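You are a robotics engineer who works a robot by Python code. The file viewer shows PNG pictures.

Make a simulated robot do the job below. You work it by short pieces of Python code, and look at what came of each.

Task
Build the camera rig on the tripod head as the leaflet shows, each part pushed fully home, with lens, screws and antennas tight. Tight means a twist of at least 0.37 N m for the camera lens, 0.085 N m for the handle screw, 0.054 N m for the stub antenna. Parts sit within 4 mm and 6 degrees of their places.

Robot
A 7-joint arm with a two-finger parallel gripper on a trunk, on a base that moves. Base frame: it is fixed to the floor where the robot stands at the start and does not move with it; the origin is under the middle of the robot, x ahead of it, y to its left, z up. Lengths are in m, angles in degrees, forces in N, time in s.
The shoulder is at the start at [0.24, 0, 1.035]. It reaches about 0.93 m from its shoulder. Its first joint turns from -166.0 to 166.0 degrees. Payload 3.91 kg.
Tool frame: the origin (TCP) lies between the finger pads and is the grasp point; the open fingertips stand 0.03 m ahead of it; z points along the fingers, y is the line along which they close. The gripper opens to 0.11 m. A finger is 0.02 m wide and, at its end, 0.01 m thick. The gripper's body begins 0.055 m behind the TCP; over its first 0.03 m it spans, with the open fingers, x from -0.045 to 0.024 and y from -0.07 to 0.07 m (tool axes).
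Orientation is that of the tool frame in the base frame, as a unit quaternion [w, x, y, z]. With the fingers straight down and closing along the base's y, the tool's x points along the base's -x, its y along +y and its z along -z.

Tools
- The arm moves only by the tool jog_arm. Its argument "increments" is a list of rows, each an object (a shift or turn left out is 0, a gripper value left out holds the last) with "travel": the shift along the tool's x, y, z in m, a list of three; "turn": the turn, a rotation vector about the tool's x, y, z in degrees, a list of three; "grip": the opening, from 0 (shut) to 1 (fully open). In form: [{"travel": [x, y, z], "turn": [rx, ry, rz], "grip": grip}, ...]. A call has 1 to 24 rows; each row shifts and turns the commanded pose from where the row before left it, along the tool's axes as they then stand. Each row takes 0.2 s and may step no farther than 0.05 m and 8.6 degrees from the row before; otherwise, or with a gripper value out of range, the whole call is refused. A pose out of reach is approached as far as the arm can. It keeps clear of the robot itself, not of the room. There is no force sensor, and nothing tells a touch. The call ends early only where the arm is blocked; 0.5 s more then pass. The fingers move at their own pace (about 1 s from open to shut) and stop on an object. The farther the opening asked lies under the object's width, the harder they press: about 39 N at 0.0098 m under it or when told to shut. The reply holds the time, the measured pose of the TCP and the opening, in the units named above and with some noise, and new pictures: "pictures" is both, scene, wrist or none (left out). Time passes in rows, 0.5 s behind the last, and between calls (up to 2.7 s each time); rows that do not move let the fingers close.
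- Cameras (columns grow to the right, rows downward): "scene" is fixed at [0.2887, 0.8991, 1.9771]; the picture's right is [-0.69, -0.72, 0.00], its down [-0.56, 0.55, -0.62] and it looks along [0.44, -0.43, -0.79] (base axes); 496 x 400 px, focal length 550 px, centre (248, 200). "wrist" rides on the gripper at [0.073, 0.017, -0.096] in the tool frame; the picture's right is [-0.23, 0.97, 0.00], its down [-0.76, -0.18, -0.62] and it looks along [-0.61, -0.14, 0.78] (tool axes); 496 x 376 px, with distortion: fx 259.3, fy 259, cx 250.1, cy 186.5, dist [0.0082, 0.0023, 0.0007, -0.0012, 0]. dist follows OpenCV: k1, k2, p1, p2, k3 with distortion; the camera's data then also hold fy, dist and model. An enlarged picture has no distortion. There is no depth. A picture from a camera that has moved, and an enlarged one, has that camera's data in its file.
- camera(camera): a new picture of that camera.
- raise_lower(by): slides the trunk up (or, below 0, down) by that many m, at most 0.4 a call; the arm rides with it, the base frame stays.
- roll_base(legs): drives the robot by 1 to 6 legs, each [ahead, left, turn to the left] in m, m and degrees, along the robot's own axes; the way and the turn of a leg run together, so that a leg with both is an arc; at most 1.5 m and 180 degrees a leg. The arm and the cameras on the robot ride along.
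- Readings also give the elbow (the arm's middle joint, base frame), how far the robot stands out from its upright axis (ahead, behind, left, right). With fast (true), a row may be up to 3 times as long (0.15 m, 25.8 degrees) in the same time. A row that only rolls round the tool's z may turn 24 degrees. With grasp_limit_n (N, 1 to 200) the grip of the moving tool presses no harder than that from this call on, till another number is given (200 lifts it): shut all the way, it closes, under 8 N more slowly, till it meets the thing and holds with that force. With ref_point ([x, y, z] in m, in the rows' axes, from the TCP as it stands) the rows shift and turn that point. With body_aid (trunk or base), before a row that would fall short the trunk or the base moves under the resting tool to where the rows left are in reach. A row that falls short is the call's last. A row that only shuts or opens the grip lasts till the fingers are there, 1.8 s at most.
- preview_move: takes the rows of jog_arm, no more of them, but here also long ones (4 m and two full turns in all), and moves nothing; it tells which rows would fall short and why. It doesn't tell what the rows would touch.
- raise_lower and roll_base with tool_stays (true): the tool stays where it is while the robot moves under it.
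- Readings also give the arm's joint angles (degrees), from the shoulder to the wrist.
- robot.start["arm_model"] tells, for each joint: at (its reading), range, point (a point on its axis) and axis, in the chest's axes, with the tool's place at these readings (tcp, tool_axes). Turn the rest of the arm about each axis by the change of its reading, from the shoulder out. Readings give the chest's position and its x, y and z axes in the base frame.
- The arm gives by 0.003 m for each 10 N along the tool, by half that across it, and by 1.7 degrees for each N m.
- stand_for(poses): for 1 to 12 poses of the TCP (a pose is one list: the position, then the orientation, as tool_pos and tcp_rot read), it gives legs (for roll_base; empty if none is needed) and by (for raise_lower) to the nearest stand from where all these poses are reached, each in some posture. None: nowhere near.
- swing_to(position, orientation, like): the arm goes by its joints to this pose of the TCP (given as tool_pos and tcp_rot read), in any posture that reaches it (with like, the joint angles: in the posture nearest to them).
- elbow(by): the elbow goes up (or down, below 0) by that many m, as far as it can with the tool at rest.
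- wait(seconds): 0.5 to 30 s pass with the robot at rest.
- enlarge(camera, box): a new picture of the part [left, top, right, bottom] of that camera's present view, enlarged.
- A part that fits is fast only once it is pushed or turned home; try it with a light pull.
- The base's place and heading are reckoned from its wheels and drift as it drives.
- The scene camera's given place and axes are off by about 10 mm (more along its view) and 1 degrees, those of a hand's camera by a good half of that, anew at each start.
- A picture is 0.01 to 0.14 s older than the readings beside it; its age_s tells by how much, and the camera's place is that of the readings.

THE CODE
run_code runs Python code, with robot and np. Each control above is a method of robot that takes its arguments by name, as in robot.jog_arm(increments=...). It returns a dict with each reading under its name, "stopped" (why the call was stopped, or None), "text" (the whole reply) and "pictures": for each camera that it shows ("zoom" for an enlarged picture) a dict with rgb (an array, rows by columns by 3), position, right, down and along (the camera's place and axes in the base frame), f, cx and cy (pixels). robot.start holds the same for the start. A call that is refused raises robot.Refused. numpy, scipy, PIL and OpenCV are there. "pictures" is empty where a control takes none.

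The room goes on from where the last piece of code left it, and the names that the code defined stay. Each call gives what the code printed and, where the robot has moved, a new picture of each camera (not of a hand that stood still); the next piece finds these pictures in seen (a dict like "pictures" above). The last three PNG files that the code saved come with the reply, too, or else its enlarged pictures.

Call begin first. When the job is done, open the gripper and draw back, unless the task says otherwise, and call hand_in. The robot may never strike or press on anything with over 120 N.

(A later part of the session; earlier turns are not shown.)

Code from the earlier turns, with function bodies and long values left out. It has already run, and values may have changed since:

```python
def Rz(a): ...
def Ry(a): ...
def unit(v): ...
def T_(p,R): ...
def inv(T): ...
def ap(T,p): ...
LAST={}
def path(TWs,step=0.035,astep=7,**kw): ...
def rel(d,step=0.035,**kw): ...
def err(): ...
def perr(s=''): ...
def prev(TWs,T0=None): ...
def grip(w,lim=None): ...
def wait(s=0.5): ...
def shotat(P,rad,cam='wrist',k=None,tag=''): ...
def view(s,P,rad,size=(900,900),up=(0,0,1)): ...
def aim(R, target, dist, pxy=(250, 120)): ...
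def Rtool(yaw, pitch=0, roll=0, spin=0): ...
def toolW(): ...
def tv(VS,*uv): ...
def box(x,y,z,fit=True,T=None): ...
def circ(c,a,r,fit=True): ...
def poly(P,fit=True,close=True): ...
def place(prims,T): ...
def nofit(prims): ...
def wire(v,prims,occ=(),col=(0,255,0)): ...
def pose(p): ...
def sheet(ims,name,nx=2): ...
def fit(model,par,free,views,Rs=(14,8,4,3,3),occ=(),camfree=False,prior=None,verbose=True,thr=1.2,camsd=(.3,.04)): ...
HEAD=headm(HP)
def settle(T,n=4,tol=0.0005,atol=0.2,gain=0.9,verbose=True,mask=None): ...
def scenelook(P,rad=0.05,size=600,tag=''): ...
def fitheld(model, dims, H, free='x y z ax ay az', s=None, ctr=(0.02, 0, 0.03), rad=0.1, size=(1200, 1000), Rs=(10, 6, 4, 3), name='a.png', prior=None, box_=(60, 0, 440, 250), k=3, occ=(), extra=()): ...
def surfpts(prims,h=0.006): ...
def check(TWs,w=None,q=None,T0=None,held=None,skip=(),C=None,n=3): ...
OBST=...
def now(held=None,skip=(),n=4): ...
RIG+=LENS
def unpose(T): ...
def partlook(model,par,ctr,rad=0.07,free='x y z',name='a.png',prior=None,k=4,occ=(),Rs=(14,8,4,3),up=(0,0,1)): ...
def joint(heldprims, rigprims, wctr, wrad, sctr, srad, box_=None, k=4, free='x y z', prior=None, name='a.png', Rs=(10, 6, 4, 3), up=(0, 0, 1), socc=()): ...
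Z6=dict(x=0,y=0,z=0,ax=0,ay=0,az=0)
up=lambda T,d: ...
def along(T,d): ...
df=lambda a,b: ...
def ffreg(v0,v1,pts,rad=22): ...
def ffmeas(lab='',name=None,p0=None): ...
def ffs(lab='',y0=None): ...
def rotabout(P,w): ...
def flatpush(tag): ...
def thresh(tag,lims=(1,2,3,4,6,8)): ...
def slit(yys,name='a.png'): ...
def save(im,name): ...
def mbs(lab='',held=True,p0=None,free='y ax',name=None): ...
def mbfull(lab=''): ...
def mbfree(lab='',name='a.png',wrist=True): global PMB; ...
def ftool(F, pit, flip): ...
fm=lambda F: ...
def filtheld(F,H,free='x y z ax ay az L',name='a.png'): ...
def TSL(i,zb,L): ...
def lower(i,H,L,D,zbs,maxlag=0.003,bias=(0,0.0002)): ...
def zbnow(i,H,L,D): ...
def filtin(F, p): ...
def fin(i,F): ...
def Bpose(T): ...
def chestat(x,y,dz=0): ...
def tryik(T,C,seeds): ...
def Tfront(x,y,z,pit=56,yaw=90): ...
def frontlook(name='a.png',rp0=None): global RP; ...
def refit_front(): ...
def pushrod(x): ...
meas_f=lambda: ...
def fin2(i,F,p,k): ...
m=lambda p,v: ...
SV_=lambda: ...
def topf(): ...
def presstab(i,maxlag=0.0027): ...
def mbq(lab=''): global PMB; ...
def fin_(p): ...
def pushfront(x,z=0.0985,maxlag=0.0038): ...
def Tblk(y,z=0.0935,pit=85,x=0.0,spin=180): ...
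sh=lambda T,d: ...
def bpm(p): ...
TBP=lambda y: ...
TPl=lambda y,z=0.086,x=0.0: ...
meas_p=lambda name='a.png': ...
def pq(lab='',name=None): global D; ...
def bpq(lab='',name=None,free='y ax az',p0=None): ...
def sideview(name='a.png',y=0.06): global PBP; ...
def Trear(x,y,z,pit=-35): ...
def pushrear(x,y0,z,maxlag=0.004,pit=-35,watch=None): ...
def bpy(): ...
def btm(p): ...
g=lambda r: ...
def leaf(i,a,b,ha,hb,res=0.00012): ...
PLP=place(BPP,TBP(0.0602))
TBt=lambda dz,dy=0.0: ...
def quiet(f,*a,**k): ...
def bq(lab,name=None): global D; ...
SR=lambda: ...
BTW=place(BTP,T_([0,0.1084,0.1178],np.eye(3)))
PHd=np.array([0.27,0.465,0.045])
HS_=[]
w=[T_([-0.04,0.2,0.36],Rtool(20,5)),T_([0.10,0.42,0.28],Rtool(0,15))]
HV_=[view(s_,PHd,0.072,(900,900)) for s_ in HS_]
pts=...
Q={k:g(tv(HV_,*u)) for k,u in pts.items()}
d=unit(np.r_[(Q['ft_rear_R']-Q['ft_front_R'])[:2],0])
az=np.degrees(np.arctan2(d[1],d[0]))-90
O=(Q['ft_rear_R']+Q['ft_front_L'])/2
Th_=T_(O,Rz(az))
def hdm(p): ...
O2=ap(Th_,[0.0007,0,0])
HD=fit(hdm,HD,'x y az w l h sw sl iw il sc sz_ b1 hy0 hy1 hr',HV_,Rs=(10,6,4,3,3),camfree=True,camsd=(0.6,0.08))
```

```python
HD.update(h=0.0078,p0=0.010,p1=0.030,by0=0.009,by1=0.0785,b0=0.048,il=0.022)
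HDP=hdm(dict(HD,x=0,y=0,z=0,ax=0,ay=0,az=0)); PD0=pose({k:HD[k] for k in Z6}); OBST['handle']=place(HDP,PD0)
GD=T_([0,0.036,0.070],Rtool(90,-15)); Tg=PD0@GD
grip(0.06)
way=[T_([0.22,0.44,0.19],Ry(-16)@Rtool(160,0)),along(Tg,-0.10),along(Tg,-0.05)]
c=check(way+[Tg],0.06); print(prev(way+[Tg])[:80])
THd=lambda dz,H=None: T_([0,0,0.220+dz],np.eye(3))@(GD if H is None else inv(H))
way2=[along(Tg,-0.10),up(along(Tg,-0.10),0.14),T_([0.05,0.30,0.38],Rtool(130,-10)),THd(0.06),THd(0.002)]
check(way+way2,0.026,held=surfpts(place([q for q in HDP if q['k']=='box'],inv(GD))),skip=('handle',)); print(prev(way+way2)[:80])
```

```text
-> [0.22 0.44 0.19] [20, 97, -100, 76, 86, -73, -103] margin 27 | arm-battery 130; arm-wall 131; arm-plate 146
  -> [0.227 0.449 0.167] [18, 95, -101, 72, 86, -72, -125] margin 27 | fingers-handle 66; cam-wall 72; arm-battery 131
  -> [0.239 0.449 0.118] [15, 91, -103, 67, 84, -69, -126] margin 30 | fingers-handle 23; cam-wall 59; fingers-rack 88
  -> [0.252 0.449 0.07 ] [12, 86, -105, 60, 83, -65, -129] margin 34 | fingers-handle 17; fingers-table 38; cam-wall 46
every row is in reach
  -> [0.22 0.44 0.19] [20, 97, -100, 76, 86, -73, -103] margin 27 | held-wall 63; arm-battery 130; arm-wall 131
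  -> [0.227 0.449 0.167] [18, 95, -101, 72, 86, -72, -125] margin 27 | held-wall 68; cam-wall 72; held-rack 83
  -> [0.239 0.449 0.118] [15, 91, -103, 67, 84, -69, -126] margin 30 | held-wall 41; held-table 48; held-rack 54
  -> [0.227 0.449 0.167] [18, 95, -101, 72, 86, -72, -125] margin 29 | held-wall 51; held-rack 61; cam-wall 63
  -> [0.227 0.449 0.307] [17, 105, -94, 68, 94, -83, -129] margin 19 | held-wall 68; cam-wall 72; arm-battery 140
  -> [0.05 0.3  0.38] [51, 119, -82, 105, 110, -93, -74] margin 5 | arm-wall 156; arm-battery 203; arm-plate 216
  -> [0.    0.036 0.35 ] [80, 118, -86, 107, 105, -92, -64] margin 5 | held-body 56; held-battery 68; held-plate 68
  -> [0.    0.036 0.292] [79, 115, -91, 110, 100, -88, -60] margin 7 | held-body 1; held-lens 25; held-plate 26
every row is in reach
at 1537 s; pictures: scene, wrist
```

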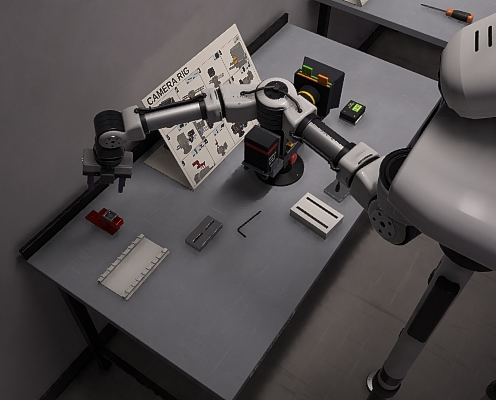

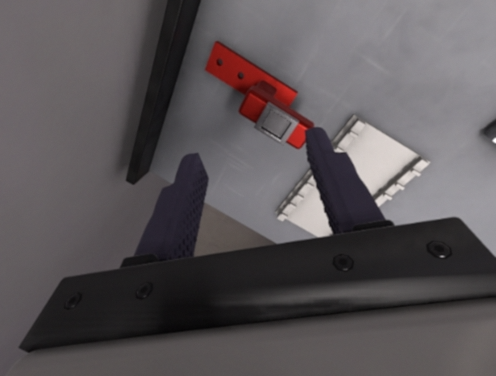

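```python
path(way); wait(0.5)
p=partlook(hdm,HD,ap(PD0,[0,0.015,0.03]),0.07,free='x y z az',prior={'x':1.5,'y':1.5,'z':0.7,'az':0.3}); PD1=pose({k:p[k] for k in Z6}); Tg=PD1@GD
path([along(Tg,-0.01)],0.012); path([Tg],0.005); settle(Tg,3,0.0007,0.25); _=now()
```

```text
fit n [328] med px 0.96 x=288.01(0.04) y=448.77(0.03) z=-0.46(0.15) az=89.75(0.03)
settled 0 [-0.34  0.42 -0.2 ] [ 0.04 -0.14  0.03]
   now J [13, 86, -104, 59, 81, -66, -129] fingers-handle 16; fingers-table 38; cam-wall 46; body-handle 47
at 1542 s; pictures: scene, wrist, a.png
```

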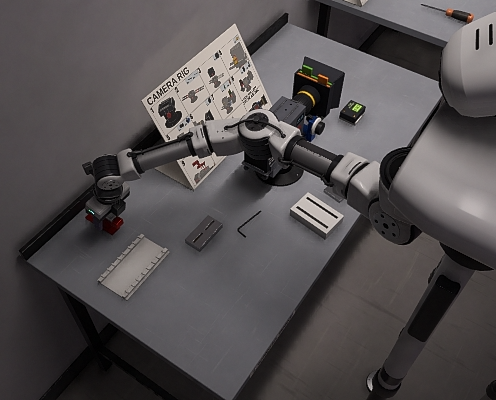

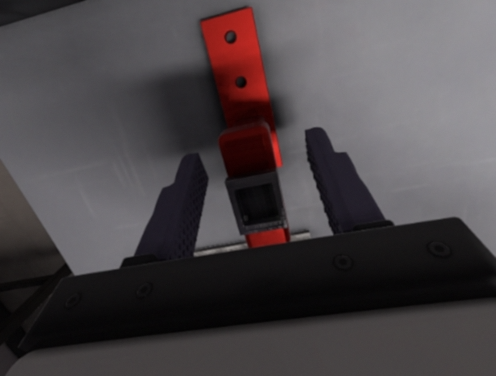

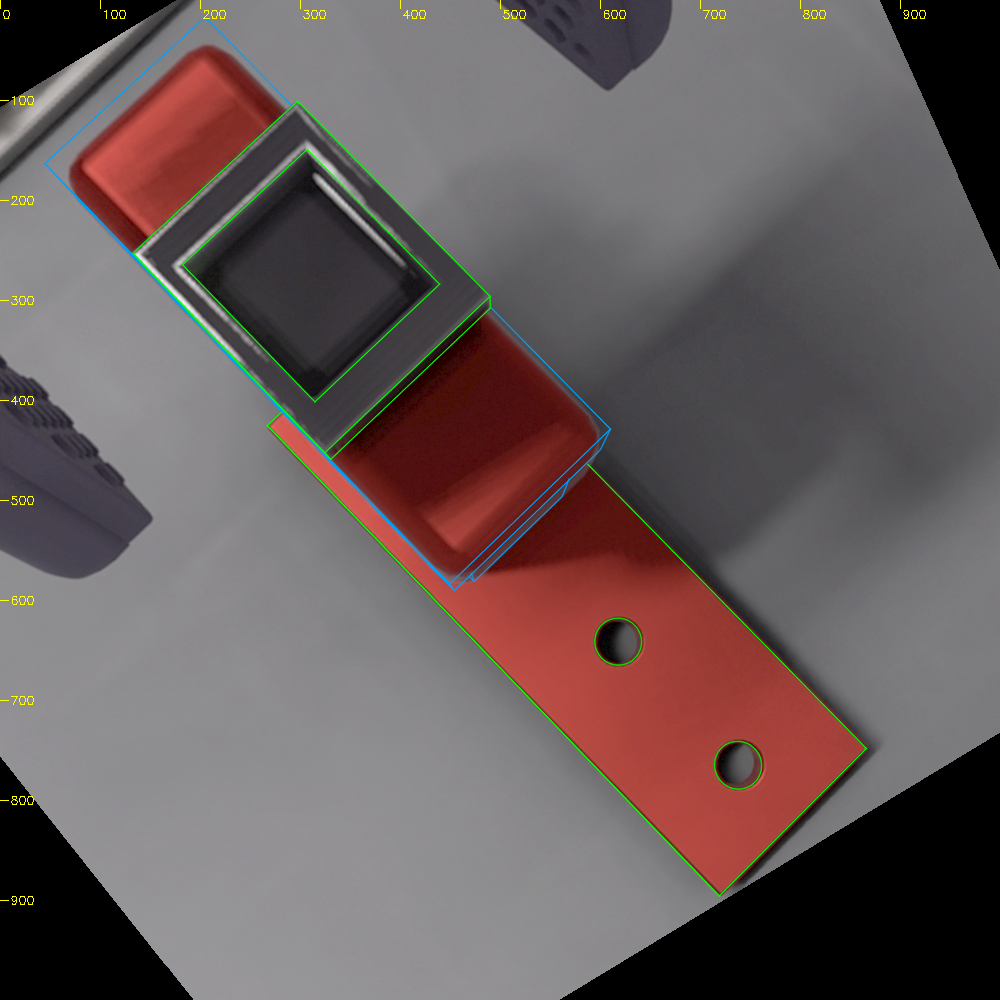

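```python
grip(0.032); grip(0.0,200); wait(0.8); print(LAST['gripper_width']); perr()
DH0=inv(toolW())@PD1
kw=dict(ctr=(0.03,0,0.04),rad=0.07,box_=(140,0,360,240),k=5,prior=dict(x=1,y=1,z=0.5,ax=0.4,ay=0.3,az=0.4),Rs=(8,5,4,3))
DH1=fitheld(hdm,HD,DH0,**kw)
rel([0,0,0.01],0.005); rel([-0.01,0,0.06],0.02); wait(0.5)
DH=fitheld(hdm,HD,DH1,**kw); print(LAST['gripper_width']); print(unpose(GD@DH)); perr()
```

```text
0.0256
 pos [0.2524 0.4489 0.07  ] err mm [0.4 0.  0.5] deg [-0.01  0.13 -0.03] w 0.0256 J [12, 86, -103, 59, 81, -66, -129]
fit n [200] med px 0.68 x=0.43(0.06) y=-0.52(0.06) z=0.28(0.23) ax=-0.30(0.13) ay=-0.33(0.10) az=-0.13(0.09)
fit n [243] med px 0.63 x=0.06(0.06) y=-0.10(0.05) z=-0.15(0.24) ax=-0.28(0.13) ay=-0.09(0.10) az=-0.03(0.09)
0.0256
{'x': np.float64(0.000523642630840991), 'y': np.float64(-0.000342652684675801), 'z': np.float64(-0.0002518922874911733), 'az': np.float64(-0.12839696656367938), 'ay': np.float64(-0.4287015737807306), 'ax': np.float64(-0.714011964376726)}
 pos [0.2407 0.4485 0.1409] err mm [-1.3 -0.5  1.4] deg [ 0.05  0.15 -0.07] w 0.0256 J [16, 91, -101, 66, 84, -71, -127]
at 1547 s; pictures: scene, wrist, a.png
```

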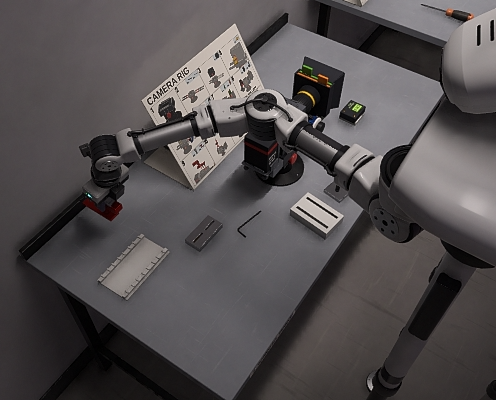

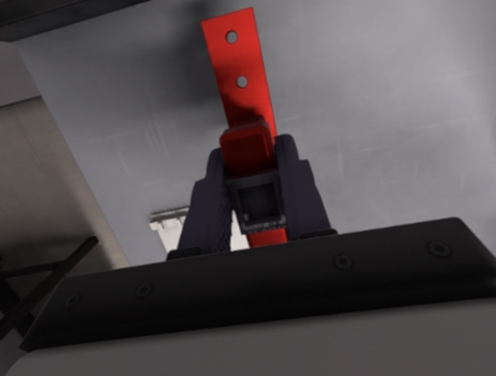

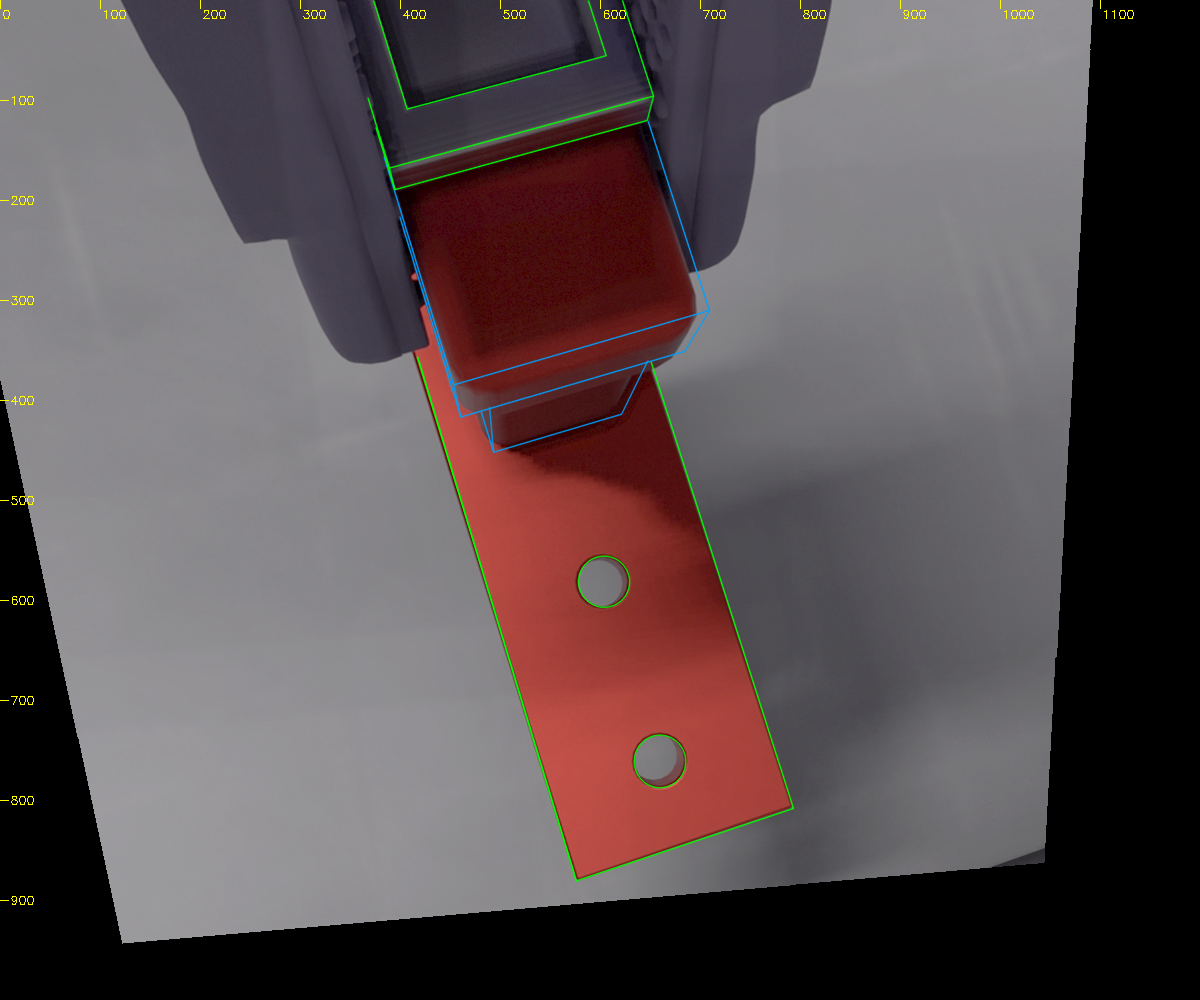

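```python
DH=fitheld(hdm,HD,DH0,free='x y az',**dict(kw,prior=dict(x=1,y=1,az=0.4))); print(unpose(GD@DH))
OBST.pop('handle'); HHD=place(HDP,DH); THd=lambda dz: T_([0,0,0.220+dz],np.eye(3))@inv(DH)
way2=[up(along(Tg,-0.10),0.12),T_([0.05,0.30,0.37],Rtool(130,-10)),THd(0.055),THd(0.012)]
c=check(way2,0.026,held=surfpts([q for q in HHD if q['k']=='box'])); print(prev(way2)[:60])
path(way2[:-1]); path(way2[-1:],0.012); wait(0.5)
meas_h=lambda name=None: joint(HHD,HEAD+RIG+nofit(PLP+BTW),(0,-0.01,0.225),0.06,(0,0.0,0.235),0.08,box_=(130,0,370,200),k=5,free='x y z ax ay az',name=name,up=(0,1,0))
D=meas_h('a.png'); print(unpose(inv(D)@toolW()@DH)); _=now()
```

```text
fit n [225] med px 0.65 x=0.13(0.03) y=-0.18(0.03) az=0.14(0.05)
{'x': np.float64(0.00016022477369075409), 'y': np.float64(9.595031619688554e-05), 'z': np.float64(-0.00038619656105487454), 'az': np.float64(0.17470577742040483), 'ay': np.float64(-0.012509640960082936), 'ax': np.float64(-0.12663740146984126)}
  -> [0.226 0.449 0.286] [18, 102, -94, 70, 91, -82, -127] margin 22 | held-wall 54; cam-wall 58; held-rack 82
  -> [0.05 0.3  0.37] [50, 115, -82, 107, 107, -93, -72] margin 9 | arm-wall 156; arm-battery 191; arm-plate 204
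  -> [-0.     0.036  0.345] [80, 115, -85, 108, 102, -94, -62] margin 8 | held-body 51; held-plate 63; held-battery 63
  -> [-0.     0.036  0.302] [80, 112, -89, 110, 98, -90, -60] margin 10 | held-body 8; held-plate 31; held-lens 34
every row is in reach
fit n [223, 791] med px 0.78 x=-0.36(0.04) y=-0.50(0.06) z=0.16(0.12) ax=0.15(0.04) ay=0.05(0.05) az=-0.01(0.04) sx=0.09(0.13) sy=-0.03(0.24) sz=-0.28(0.25)
{'x': np.float64(-0.00026277107807827385), 'y': np.float64(0.00012252094157803872), 'z': np.float64(0.23126128159840786), 'az': np.float64(-0.03104029327028033), 'ay': np.float64(0.0011019832540678596), 'ax': np.float64(0.15018515982692113)}
   now J [79, 108, -86, 110, 95, -96, -60] fingers-body 46; fingers-plate 67; fingers-battery 72; arm-body 164
at 1553 s; pictures: scene, wrist, a.png
```

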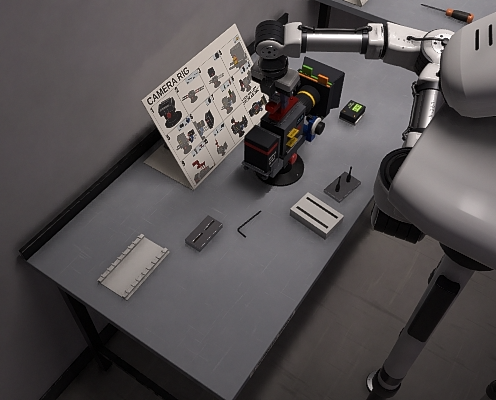

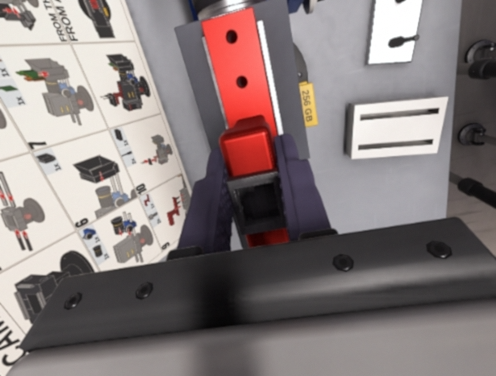

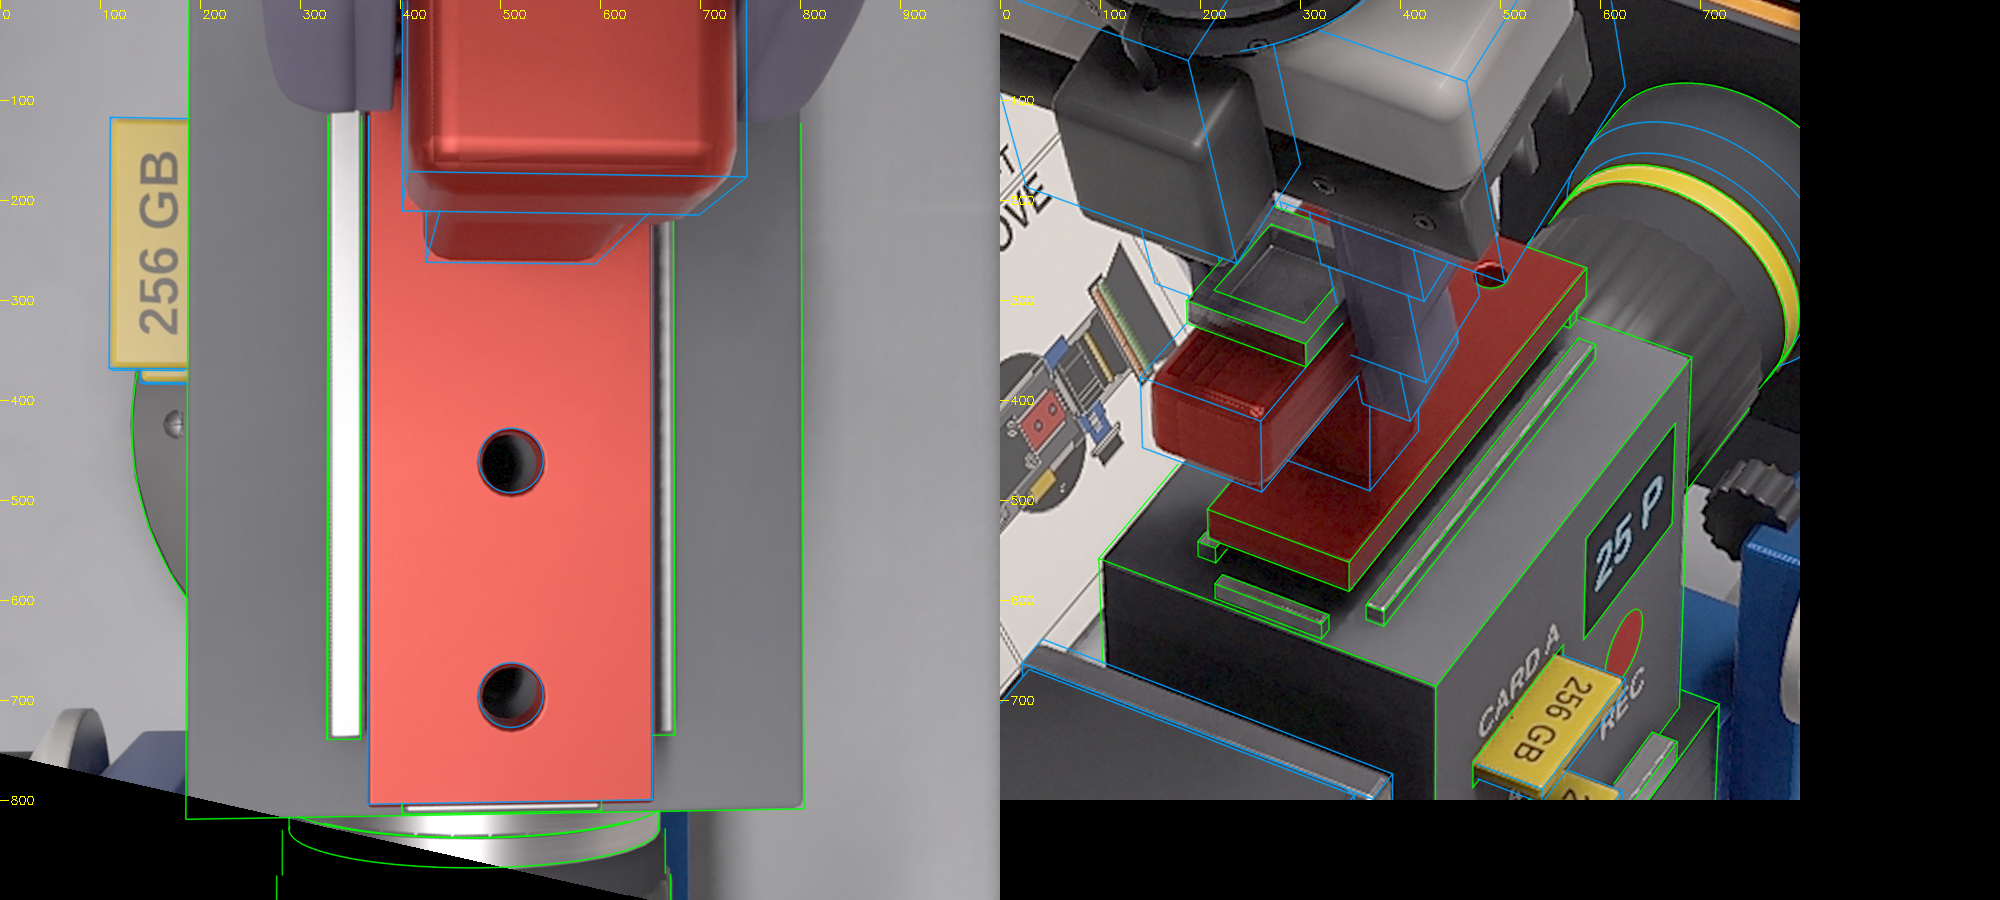

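```python
def hq(lab,name=None):
    global D
    D=quiet(meas_h,name); u=unpose(inv(D)@toolW()@DH); e,a=err(); print(lab,'handle x %.2f y %.2f dz %.2f'%(u['x']*1e3,u['y']*1e3,u['z']*1e3-220),np.round([u['ax'],u['ay'],u['az']],2),'| err',e.round(1),a.round(2),'tz %.1f'%(toolW()[2,3]*1e3)); return u
u=hq('start'); ez0=err()[0][2]
for i in range(12):
    dz=u['z']-0.220; exy=np.hypot(u['x'],u['y'])
    if dz<0.0022 and exy<0.0004: break
    lim=0.0055 if (dz>0.0045 and max(abs(u['x']),abs(u['y']))>0.0007) else 0.0016
    rel([-0.6*u['x']*(abs(u['x'])>0.0002),-0.6*u['y']*(abs(u['y'])>0.0002),-np.clip(dz-lim,0,0.003)],0.003); wait(0.5); u=hq(str(i),'a.png')
    if err()[0][2]-ez0>2.5: print('resistance'); break
```

```text
start handle x -0.26 y 0.14 dz 11.26 [ 0.16  0.   -0.02] | err [ 0.   0.6 -0.9] [ 0.   -0.05 -0.02] tz 301.6
0 handle x 0.00 y -0.49 dz 8.15 [ 0.12 -0.   -0.05] | err [-0.3  0.2 -0.7] [-0.02 -0.11 -0.07] tz 298.7
1 handle x 0.39 y -0.40 dz 5.43 [ 0.1   0.01 -0.1 ] | err [0.2 0.  0.1] [-0.01 -0.11 -0.04] tz 296.6
2 handle x 0.32 y 0.21 dz 1.96 [0.18 0.01 0.06] | err [ 1.3  0.7 -1.4] [ 0.02 -0.05 -0.04] tz 292.1
at 1557 s; pictures: scene, wrist, a.png
```

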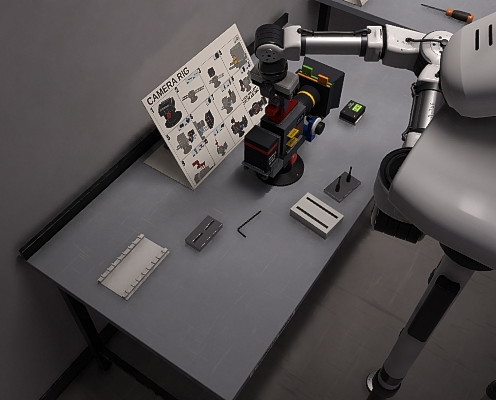

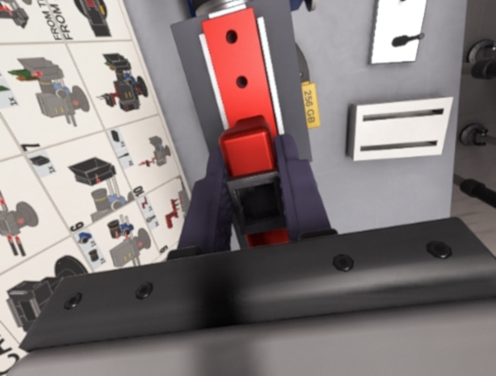

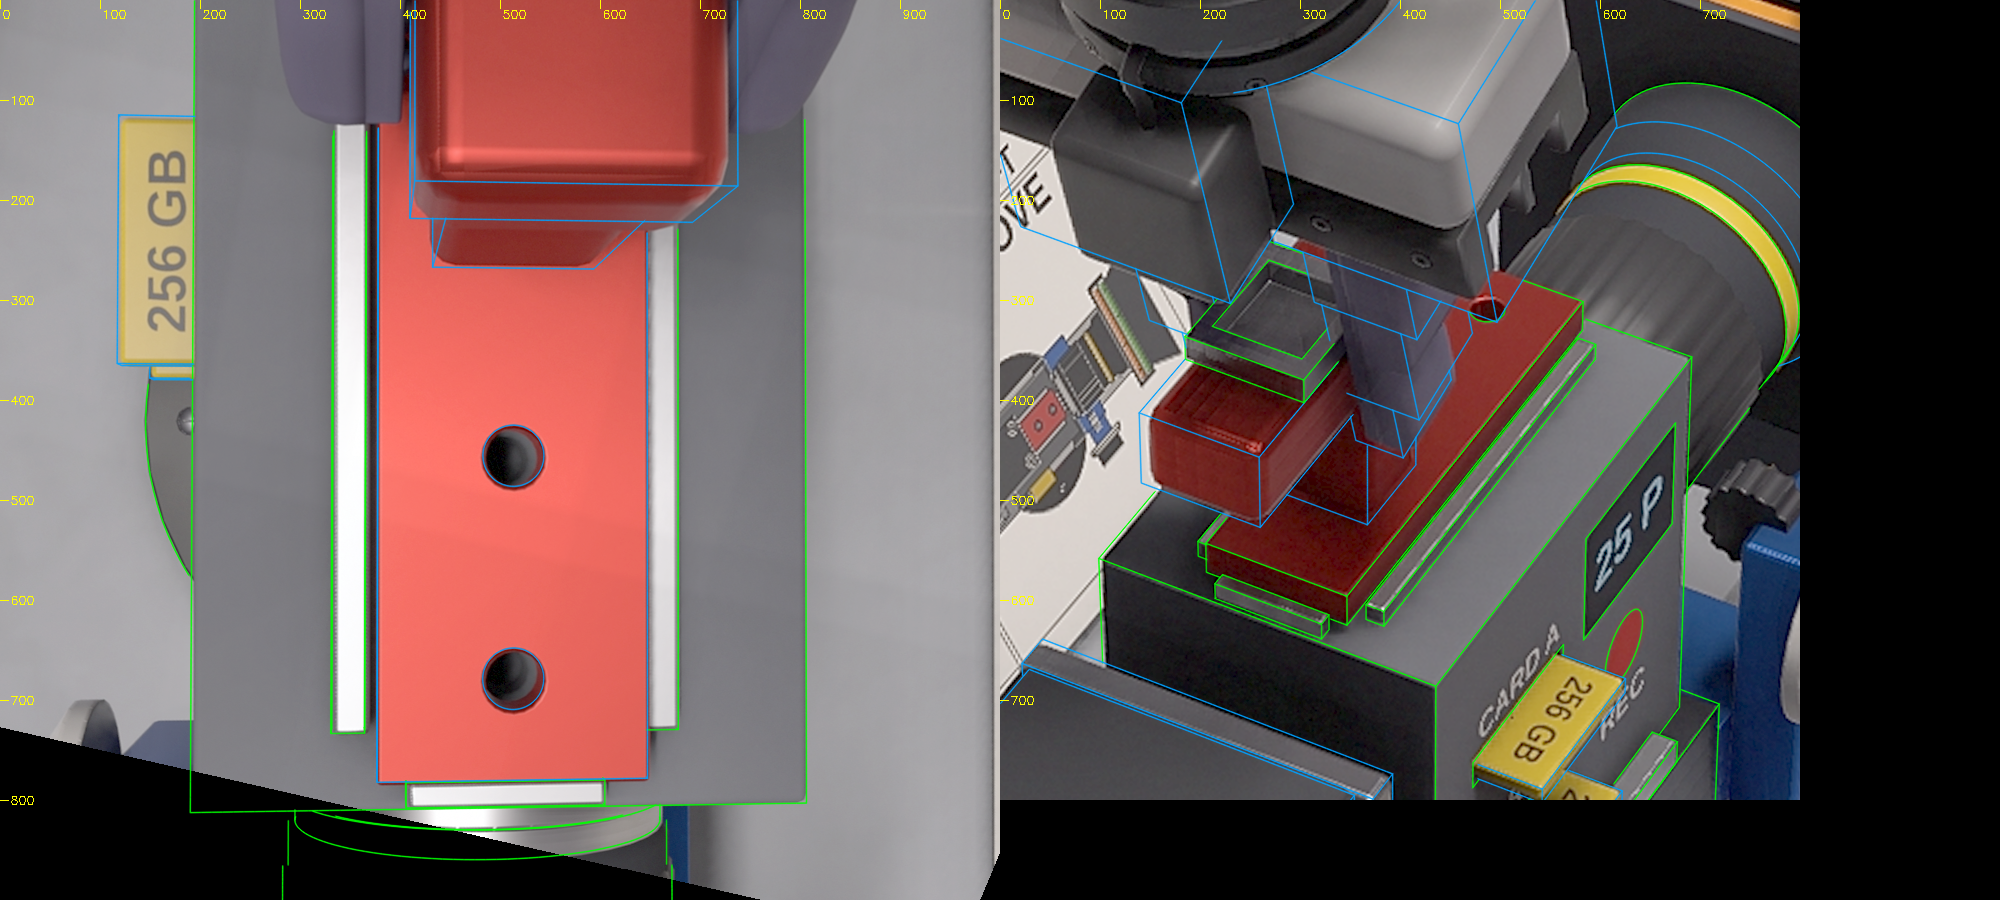

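```python
for i in range(9):
    rel([-0.5*u['x']*(abs(u['x'])>0.0002),-0.5*u['y']*(abs(u['y'])>0.0002),-0.001],0.003); wait(0.5); u=hq(str(i),'a.png')
    if err()[0][2]>3.6: print('resistance'); break
```

```text
0 handle x -0.55 y 0.00 dz 1.29 [ 0.18 -0.02  0.08] | err [ 0.1  0.2 -0.6] [-0.03 -0.12 -0.01] tz 291.8
1 handle x -0.48 y 0.59 dz 0.71 [-0.    0.02 -0.28] | err [ 0.5  0.4 -0.5] [ 0.02  0.14 -0.05] tz 291.0
2 handle x -0.62 y 0.59 dz 0.21 [ 0.18  0.09 -0.01] | err [-0.3  0.7 -0.1] [0.02 0.04 0.02] tz 290.4
3 handle x -0.61 y 0.53 dz 0.23 [0.2  0.13 0.04] | err [-0.2  0.6  1.3] [0.05 0.07 0.02] tz 290.8
4 handle x -0.64 y 0.55 dz 0.30 [0.19 0.12 0.03] | err [-0.5  1.3  2.1] [0.07 0.08 0.03] tz 290.6
5 handle x -0.62 y 0.54 dz 0.25 [0.21 0.13 0.04] | err [-0.8  1.6  3.1] [0.08 0.07 0.03] tz 290.5
6 handle x -0.46 y 0.30 dz 0.25 [ 0.18  0.13 -0.01] | err [-0.9  1.4  4.1] [ 0.04  0.1  -0.02] tz 290.6
resistance
at 1563 s; pictures: scene, wrist, a.png
```

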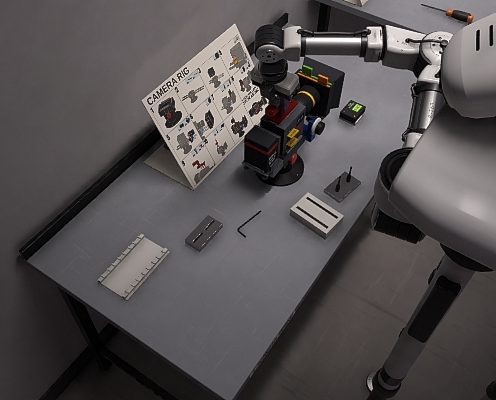

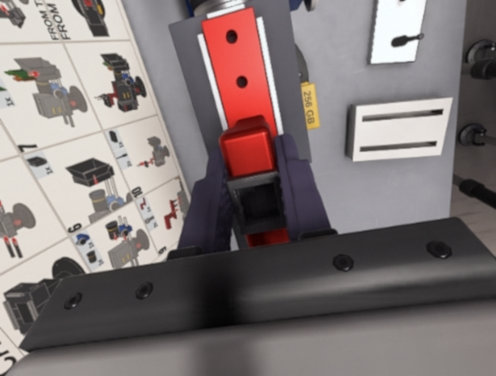

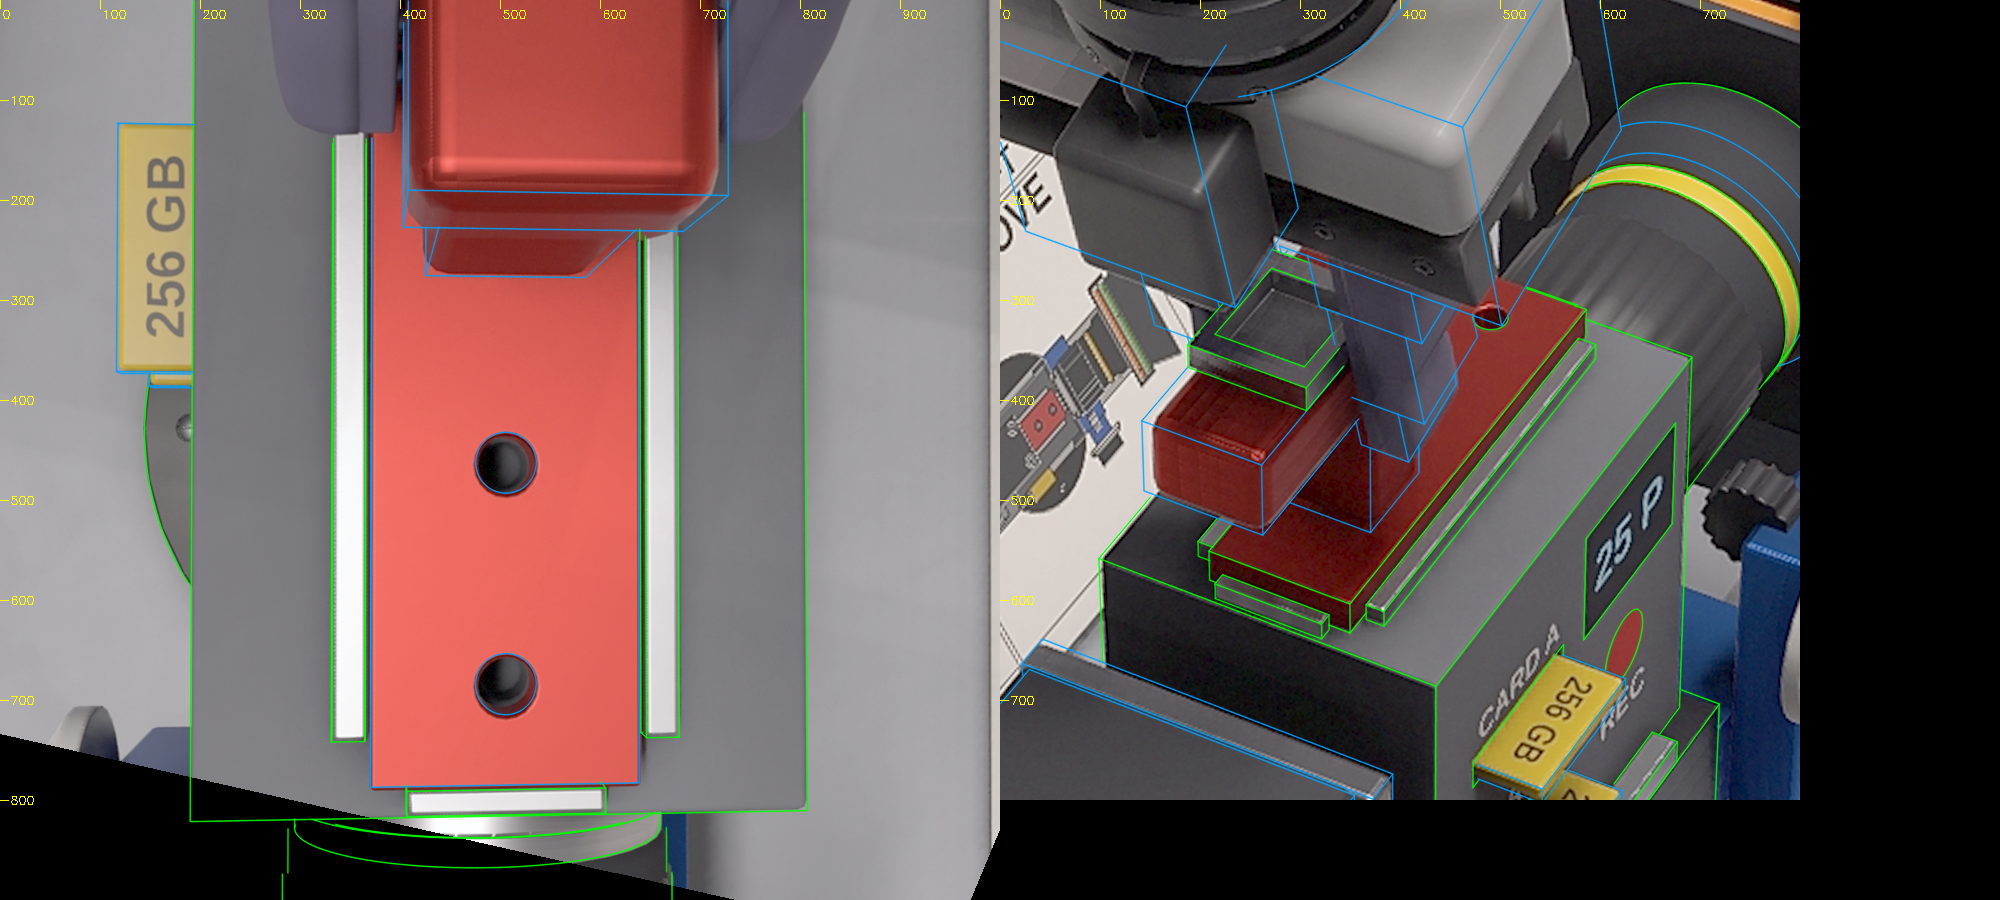

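```python
def holes(name='b.png',prims=()):
    s=shotat(np.array([0,-0.025,0.224]),0.025,k=6); v=view(s,[0,-0.025,0.224],0.03,(900,1100),up=(0,1,0)); holes.v=v
    sheet([v.draw(0.5),v.draw(0.5,wire(v,list(prims)))] if len(prims) else [v.draw(0.5)],name)
rel([-0.0002,0.0006,0.002],0.002); wait(0.5); u=hq('a')
rel([0,0,0.0013],0.002); wait(0.5); u=hq('b')
holes()
```

```text
a handle x -0.55 y -0.01 dz 0.76 [ 0.1   0.01 -0.22] | err [-1.3  0.8  1.8] [ 0.    0.07 -0.16] tz 290.2
b handle x -0.56 y -0.02 dz 0.75 [ 0.14  0.04 -0.15] | err [-1.2  0.9  0.6] [ 0.05  0.07 -0.08] tz 290.3
at 1565 s; pictures: scene, wrist, b.png
```

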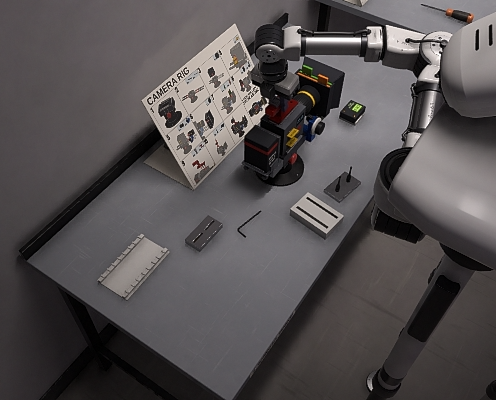

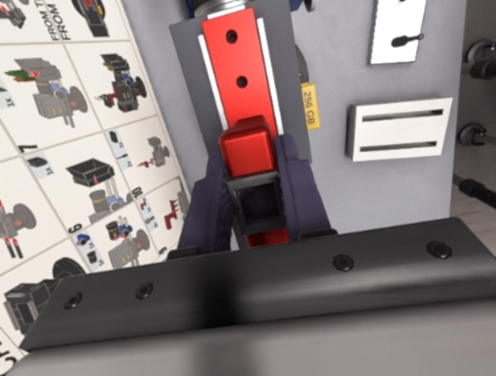

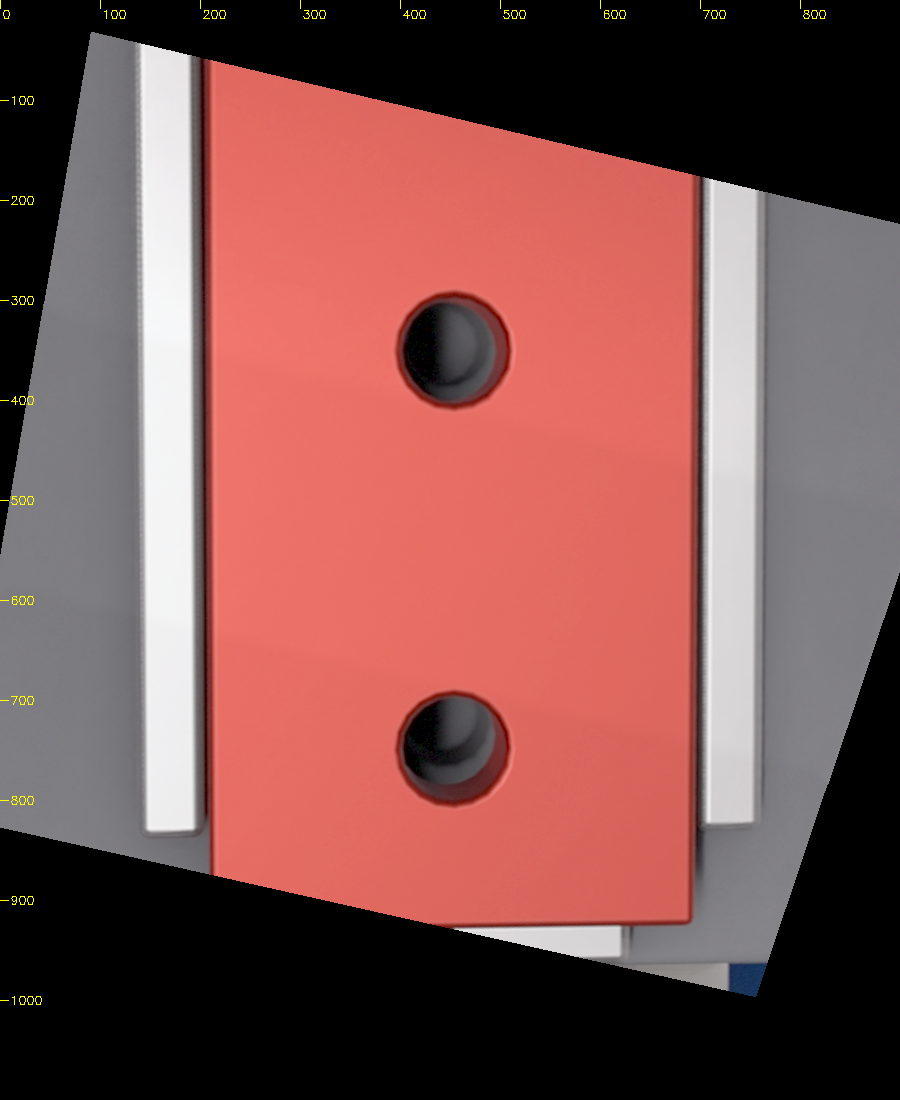

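```python
rel([-0.0008,0.0005,0.0012],0.002); wait(0.5); u=hq('c')
rel([0,0,0.0012],0.002); wait(0.5); u=hq('d')
rel([0,0,0.0008],0.002); wait(0.5); u=hq('e'); holes()
```

```text
c handle x -0.54 y 0.00 dz 0.78 [ 0.15  0.05 -0.17] | err [-0.4  0.4 -0.6] [ 0.05  0.07 -0.09] tz 290.3
d handle x -0.66 y 0.97 dz 2.89 [ 0.4  -0.01 -0.15] | err [-0.2  0.9 -0.1] [ 0.29  0.23 -0.01] tz 292.1
e handle x -0.61 y 0.86 dz 4.32 [ 0.38  0.03 -0.11] | err [-0.3  0.9  0.9] [ 0.28  0.18 -0.02] tz 293.9
at 1568 s; pictures: scene, wrist, b.png
```

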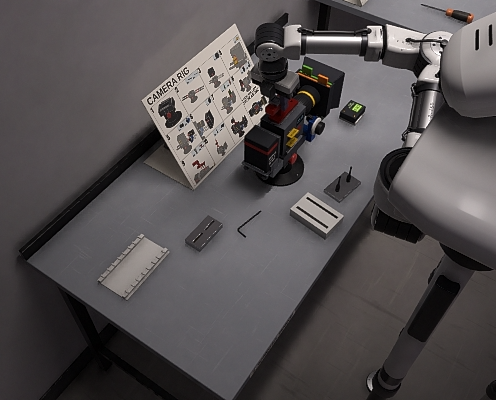

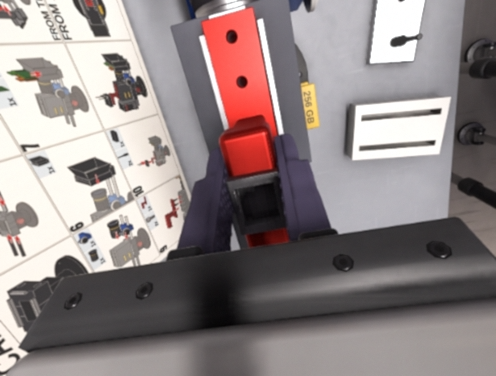

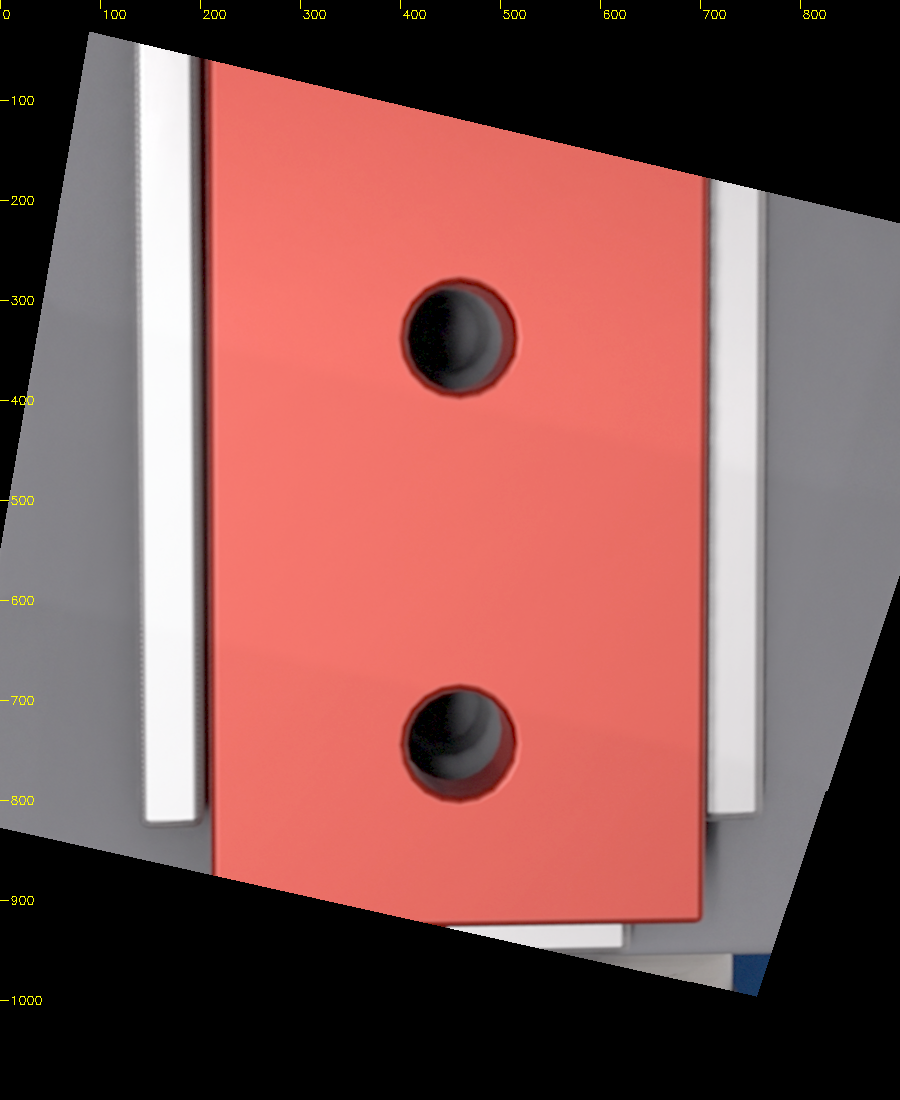

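```python
tx,ty=-0.0002,0.0002
for i in range(10):
    dz=u['z']-0.220; ex,ey=tx-u['x'],ty-u['y']
    if dz<0.0018 and np.hypot(ex,ey)<0.0003: break
    rel([0.6*ex,0.6*ey,-np.clip(dz-0.0013,0,0.002)],0.003); wait(0.5); u=hq(str(i))
for i in range(6):
    rel([0,0,-0.0008],0.003); wait(0.5); u=hq('down')
    if err()[0][2]>1.2: break
holes()
```

```text
0 handle x 0.20 y 0.44 dz 1.20 [ 0.31  0.14 -0.14] | err [0.5 0.7 0.2] [ 0.26  0.25 -0.07] tz 291.2
1 handle x 0.20 y 0.44 dz 1.18 [ 0.31  0.15 -0.13] | err [0.8 0.8 0.2] [ 0.26  0.25 -0.07] tz 291.2
2 handle x 0.21 y 0.43 dz 1.16 [ 0.31  0.15 -0.14] | err [1.  1.  0.2] [ 0.26  0.25 -0.07] tz 291.1
3 handle x -0.55 y 0.22 dz 0.44 [ 0.41  0.18 -0.02] | err [ 0.7  1.3 -0.3] [ 0.27  0.11 -0.05] tz 290.6
4 handle x -0.56 y 0.24 dz 0.44 [ 0.41  0.2  -0.01] | err [ 0.5  1.3 -0.3] [ 0.27  0.12 -0.05] tz 290.6
5 handle x -0.57 y 0.23 dz 0.44 [ 0.4   0.2  -0.03] | err [ 0.3  1.3 -0.3] [ 0.27  0.12 -0.05] tz 290.6
6 handle x -0.56 y 0.23 dz 0.42 [ 0.41  0.2  -0.02] | err [ 0.1  1.4 -0.3] [ 0.27  0.12 -0.05] tz 290.6
7 handle x 0.14 y 0.60 dz 0.36 [ 0.25  0.18 -0.08] | err [ 0.2  1.3 -1.1] [ 0.08  0.09 -0.09] tz 289.9
8 handle x -0.34 y -0.48 dz 0.00 [0.17 0.19 0.  ] | err [-0.5  1.2 -0.3] [ 0.03  0.08 -0.03] tz 290.6
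9 handle x -0.39 y -0.22 dz 0.18 [ 0.2   0.15 -0.01] | err [-0.6  0.8 -0.3] [ 0.03  0.08 -0.03] tz 290.6
down handle x -1.09 y 0.50 dz 1.09 [ 0.07 -0.25 -0.03] | err [-1.2  1.3  0.4] [ 0.11 -0.18  0.1 ] tz 290.5
down handle x -1.09 y 0.49 dz 1.07 [ 0.07 -0.25 -0.02] | err [-1.2  1.3  1.2] [ 0.11 -0.18  0.1 ] tz 290.5
down handle x -1.08 y 0.56 dz 1.11 [ 0.07 -0.04 -0.06] | err [-1.   1.6  2. ] [0.08 0.08 0.12] tz 290.5
at 1579 s; pictures: scene, wrist, b.png
```

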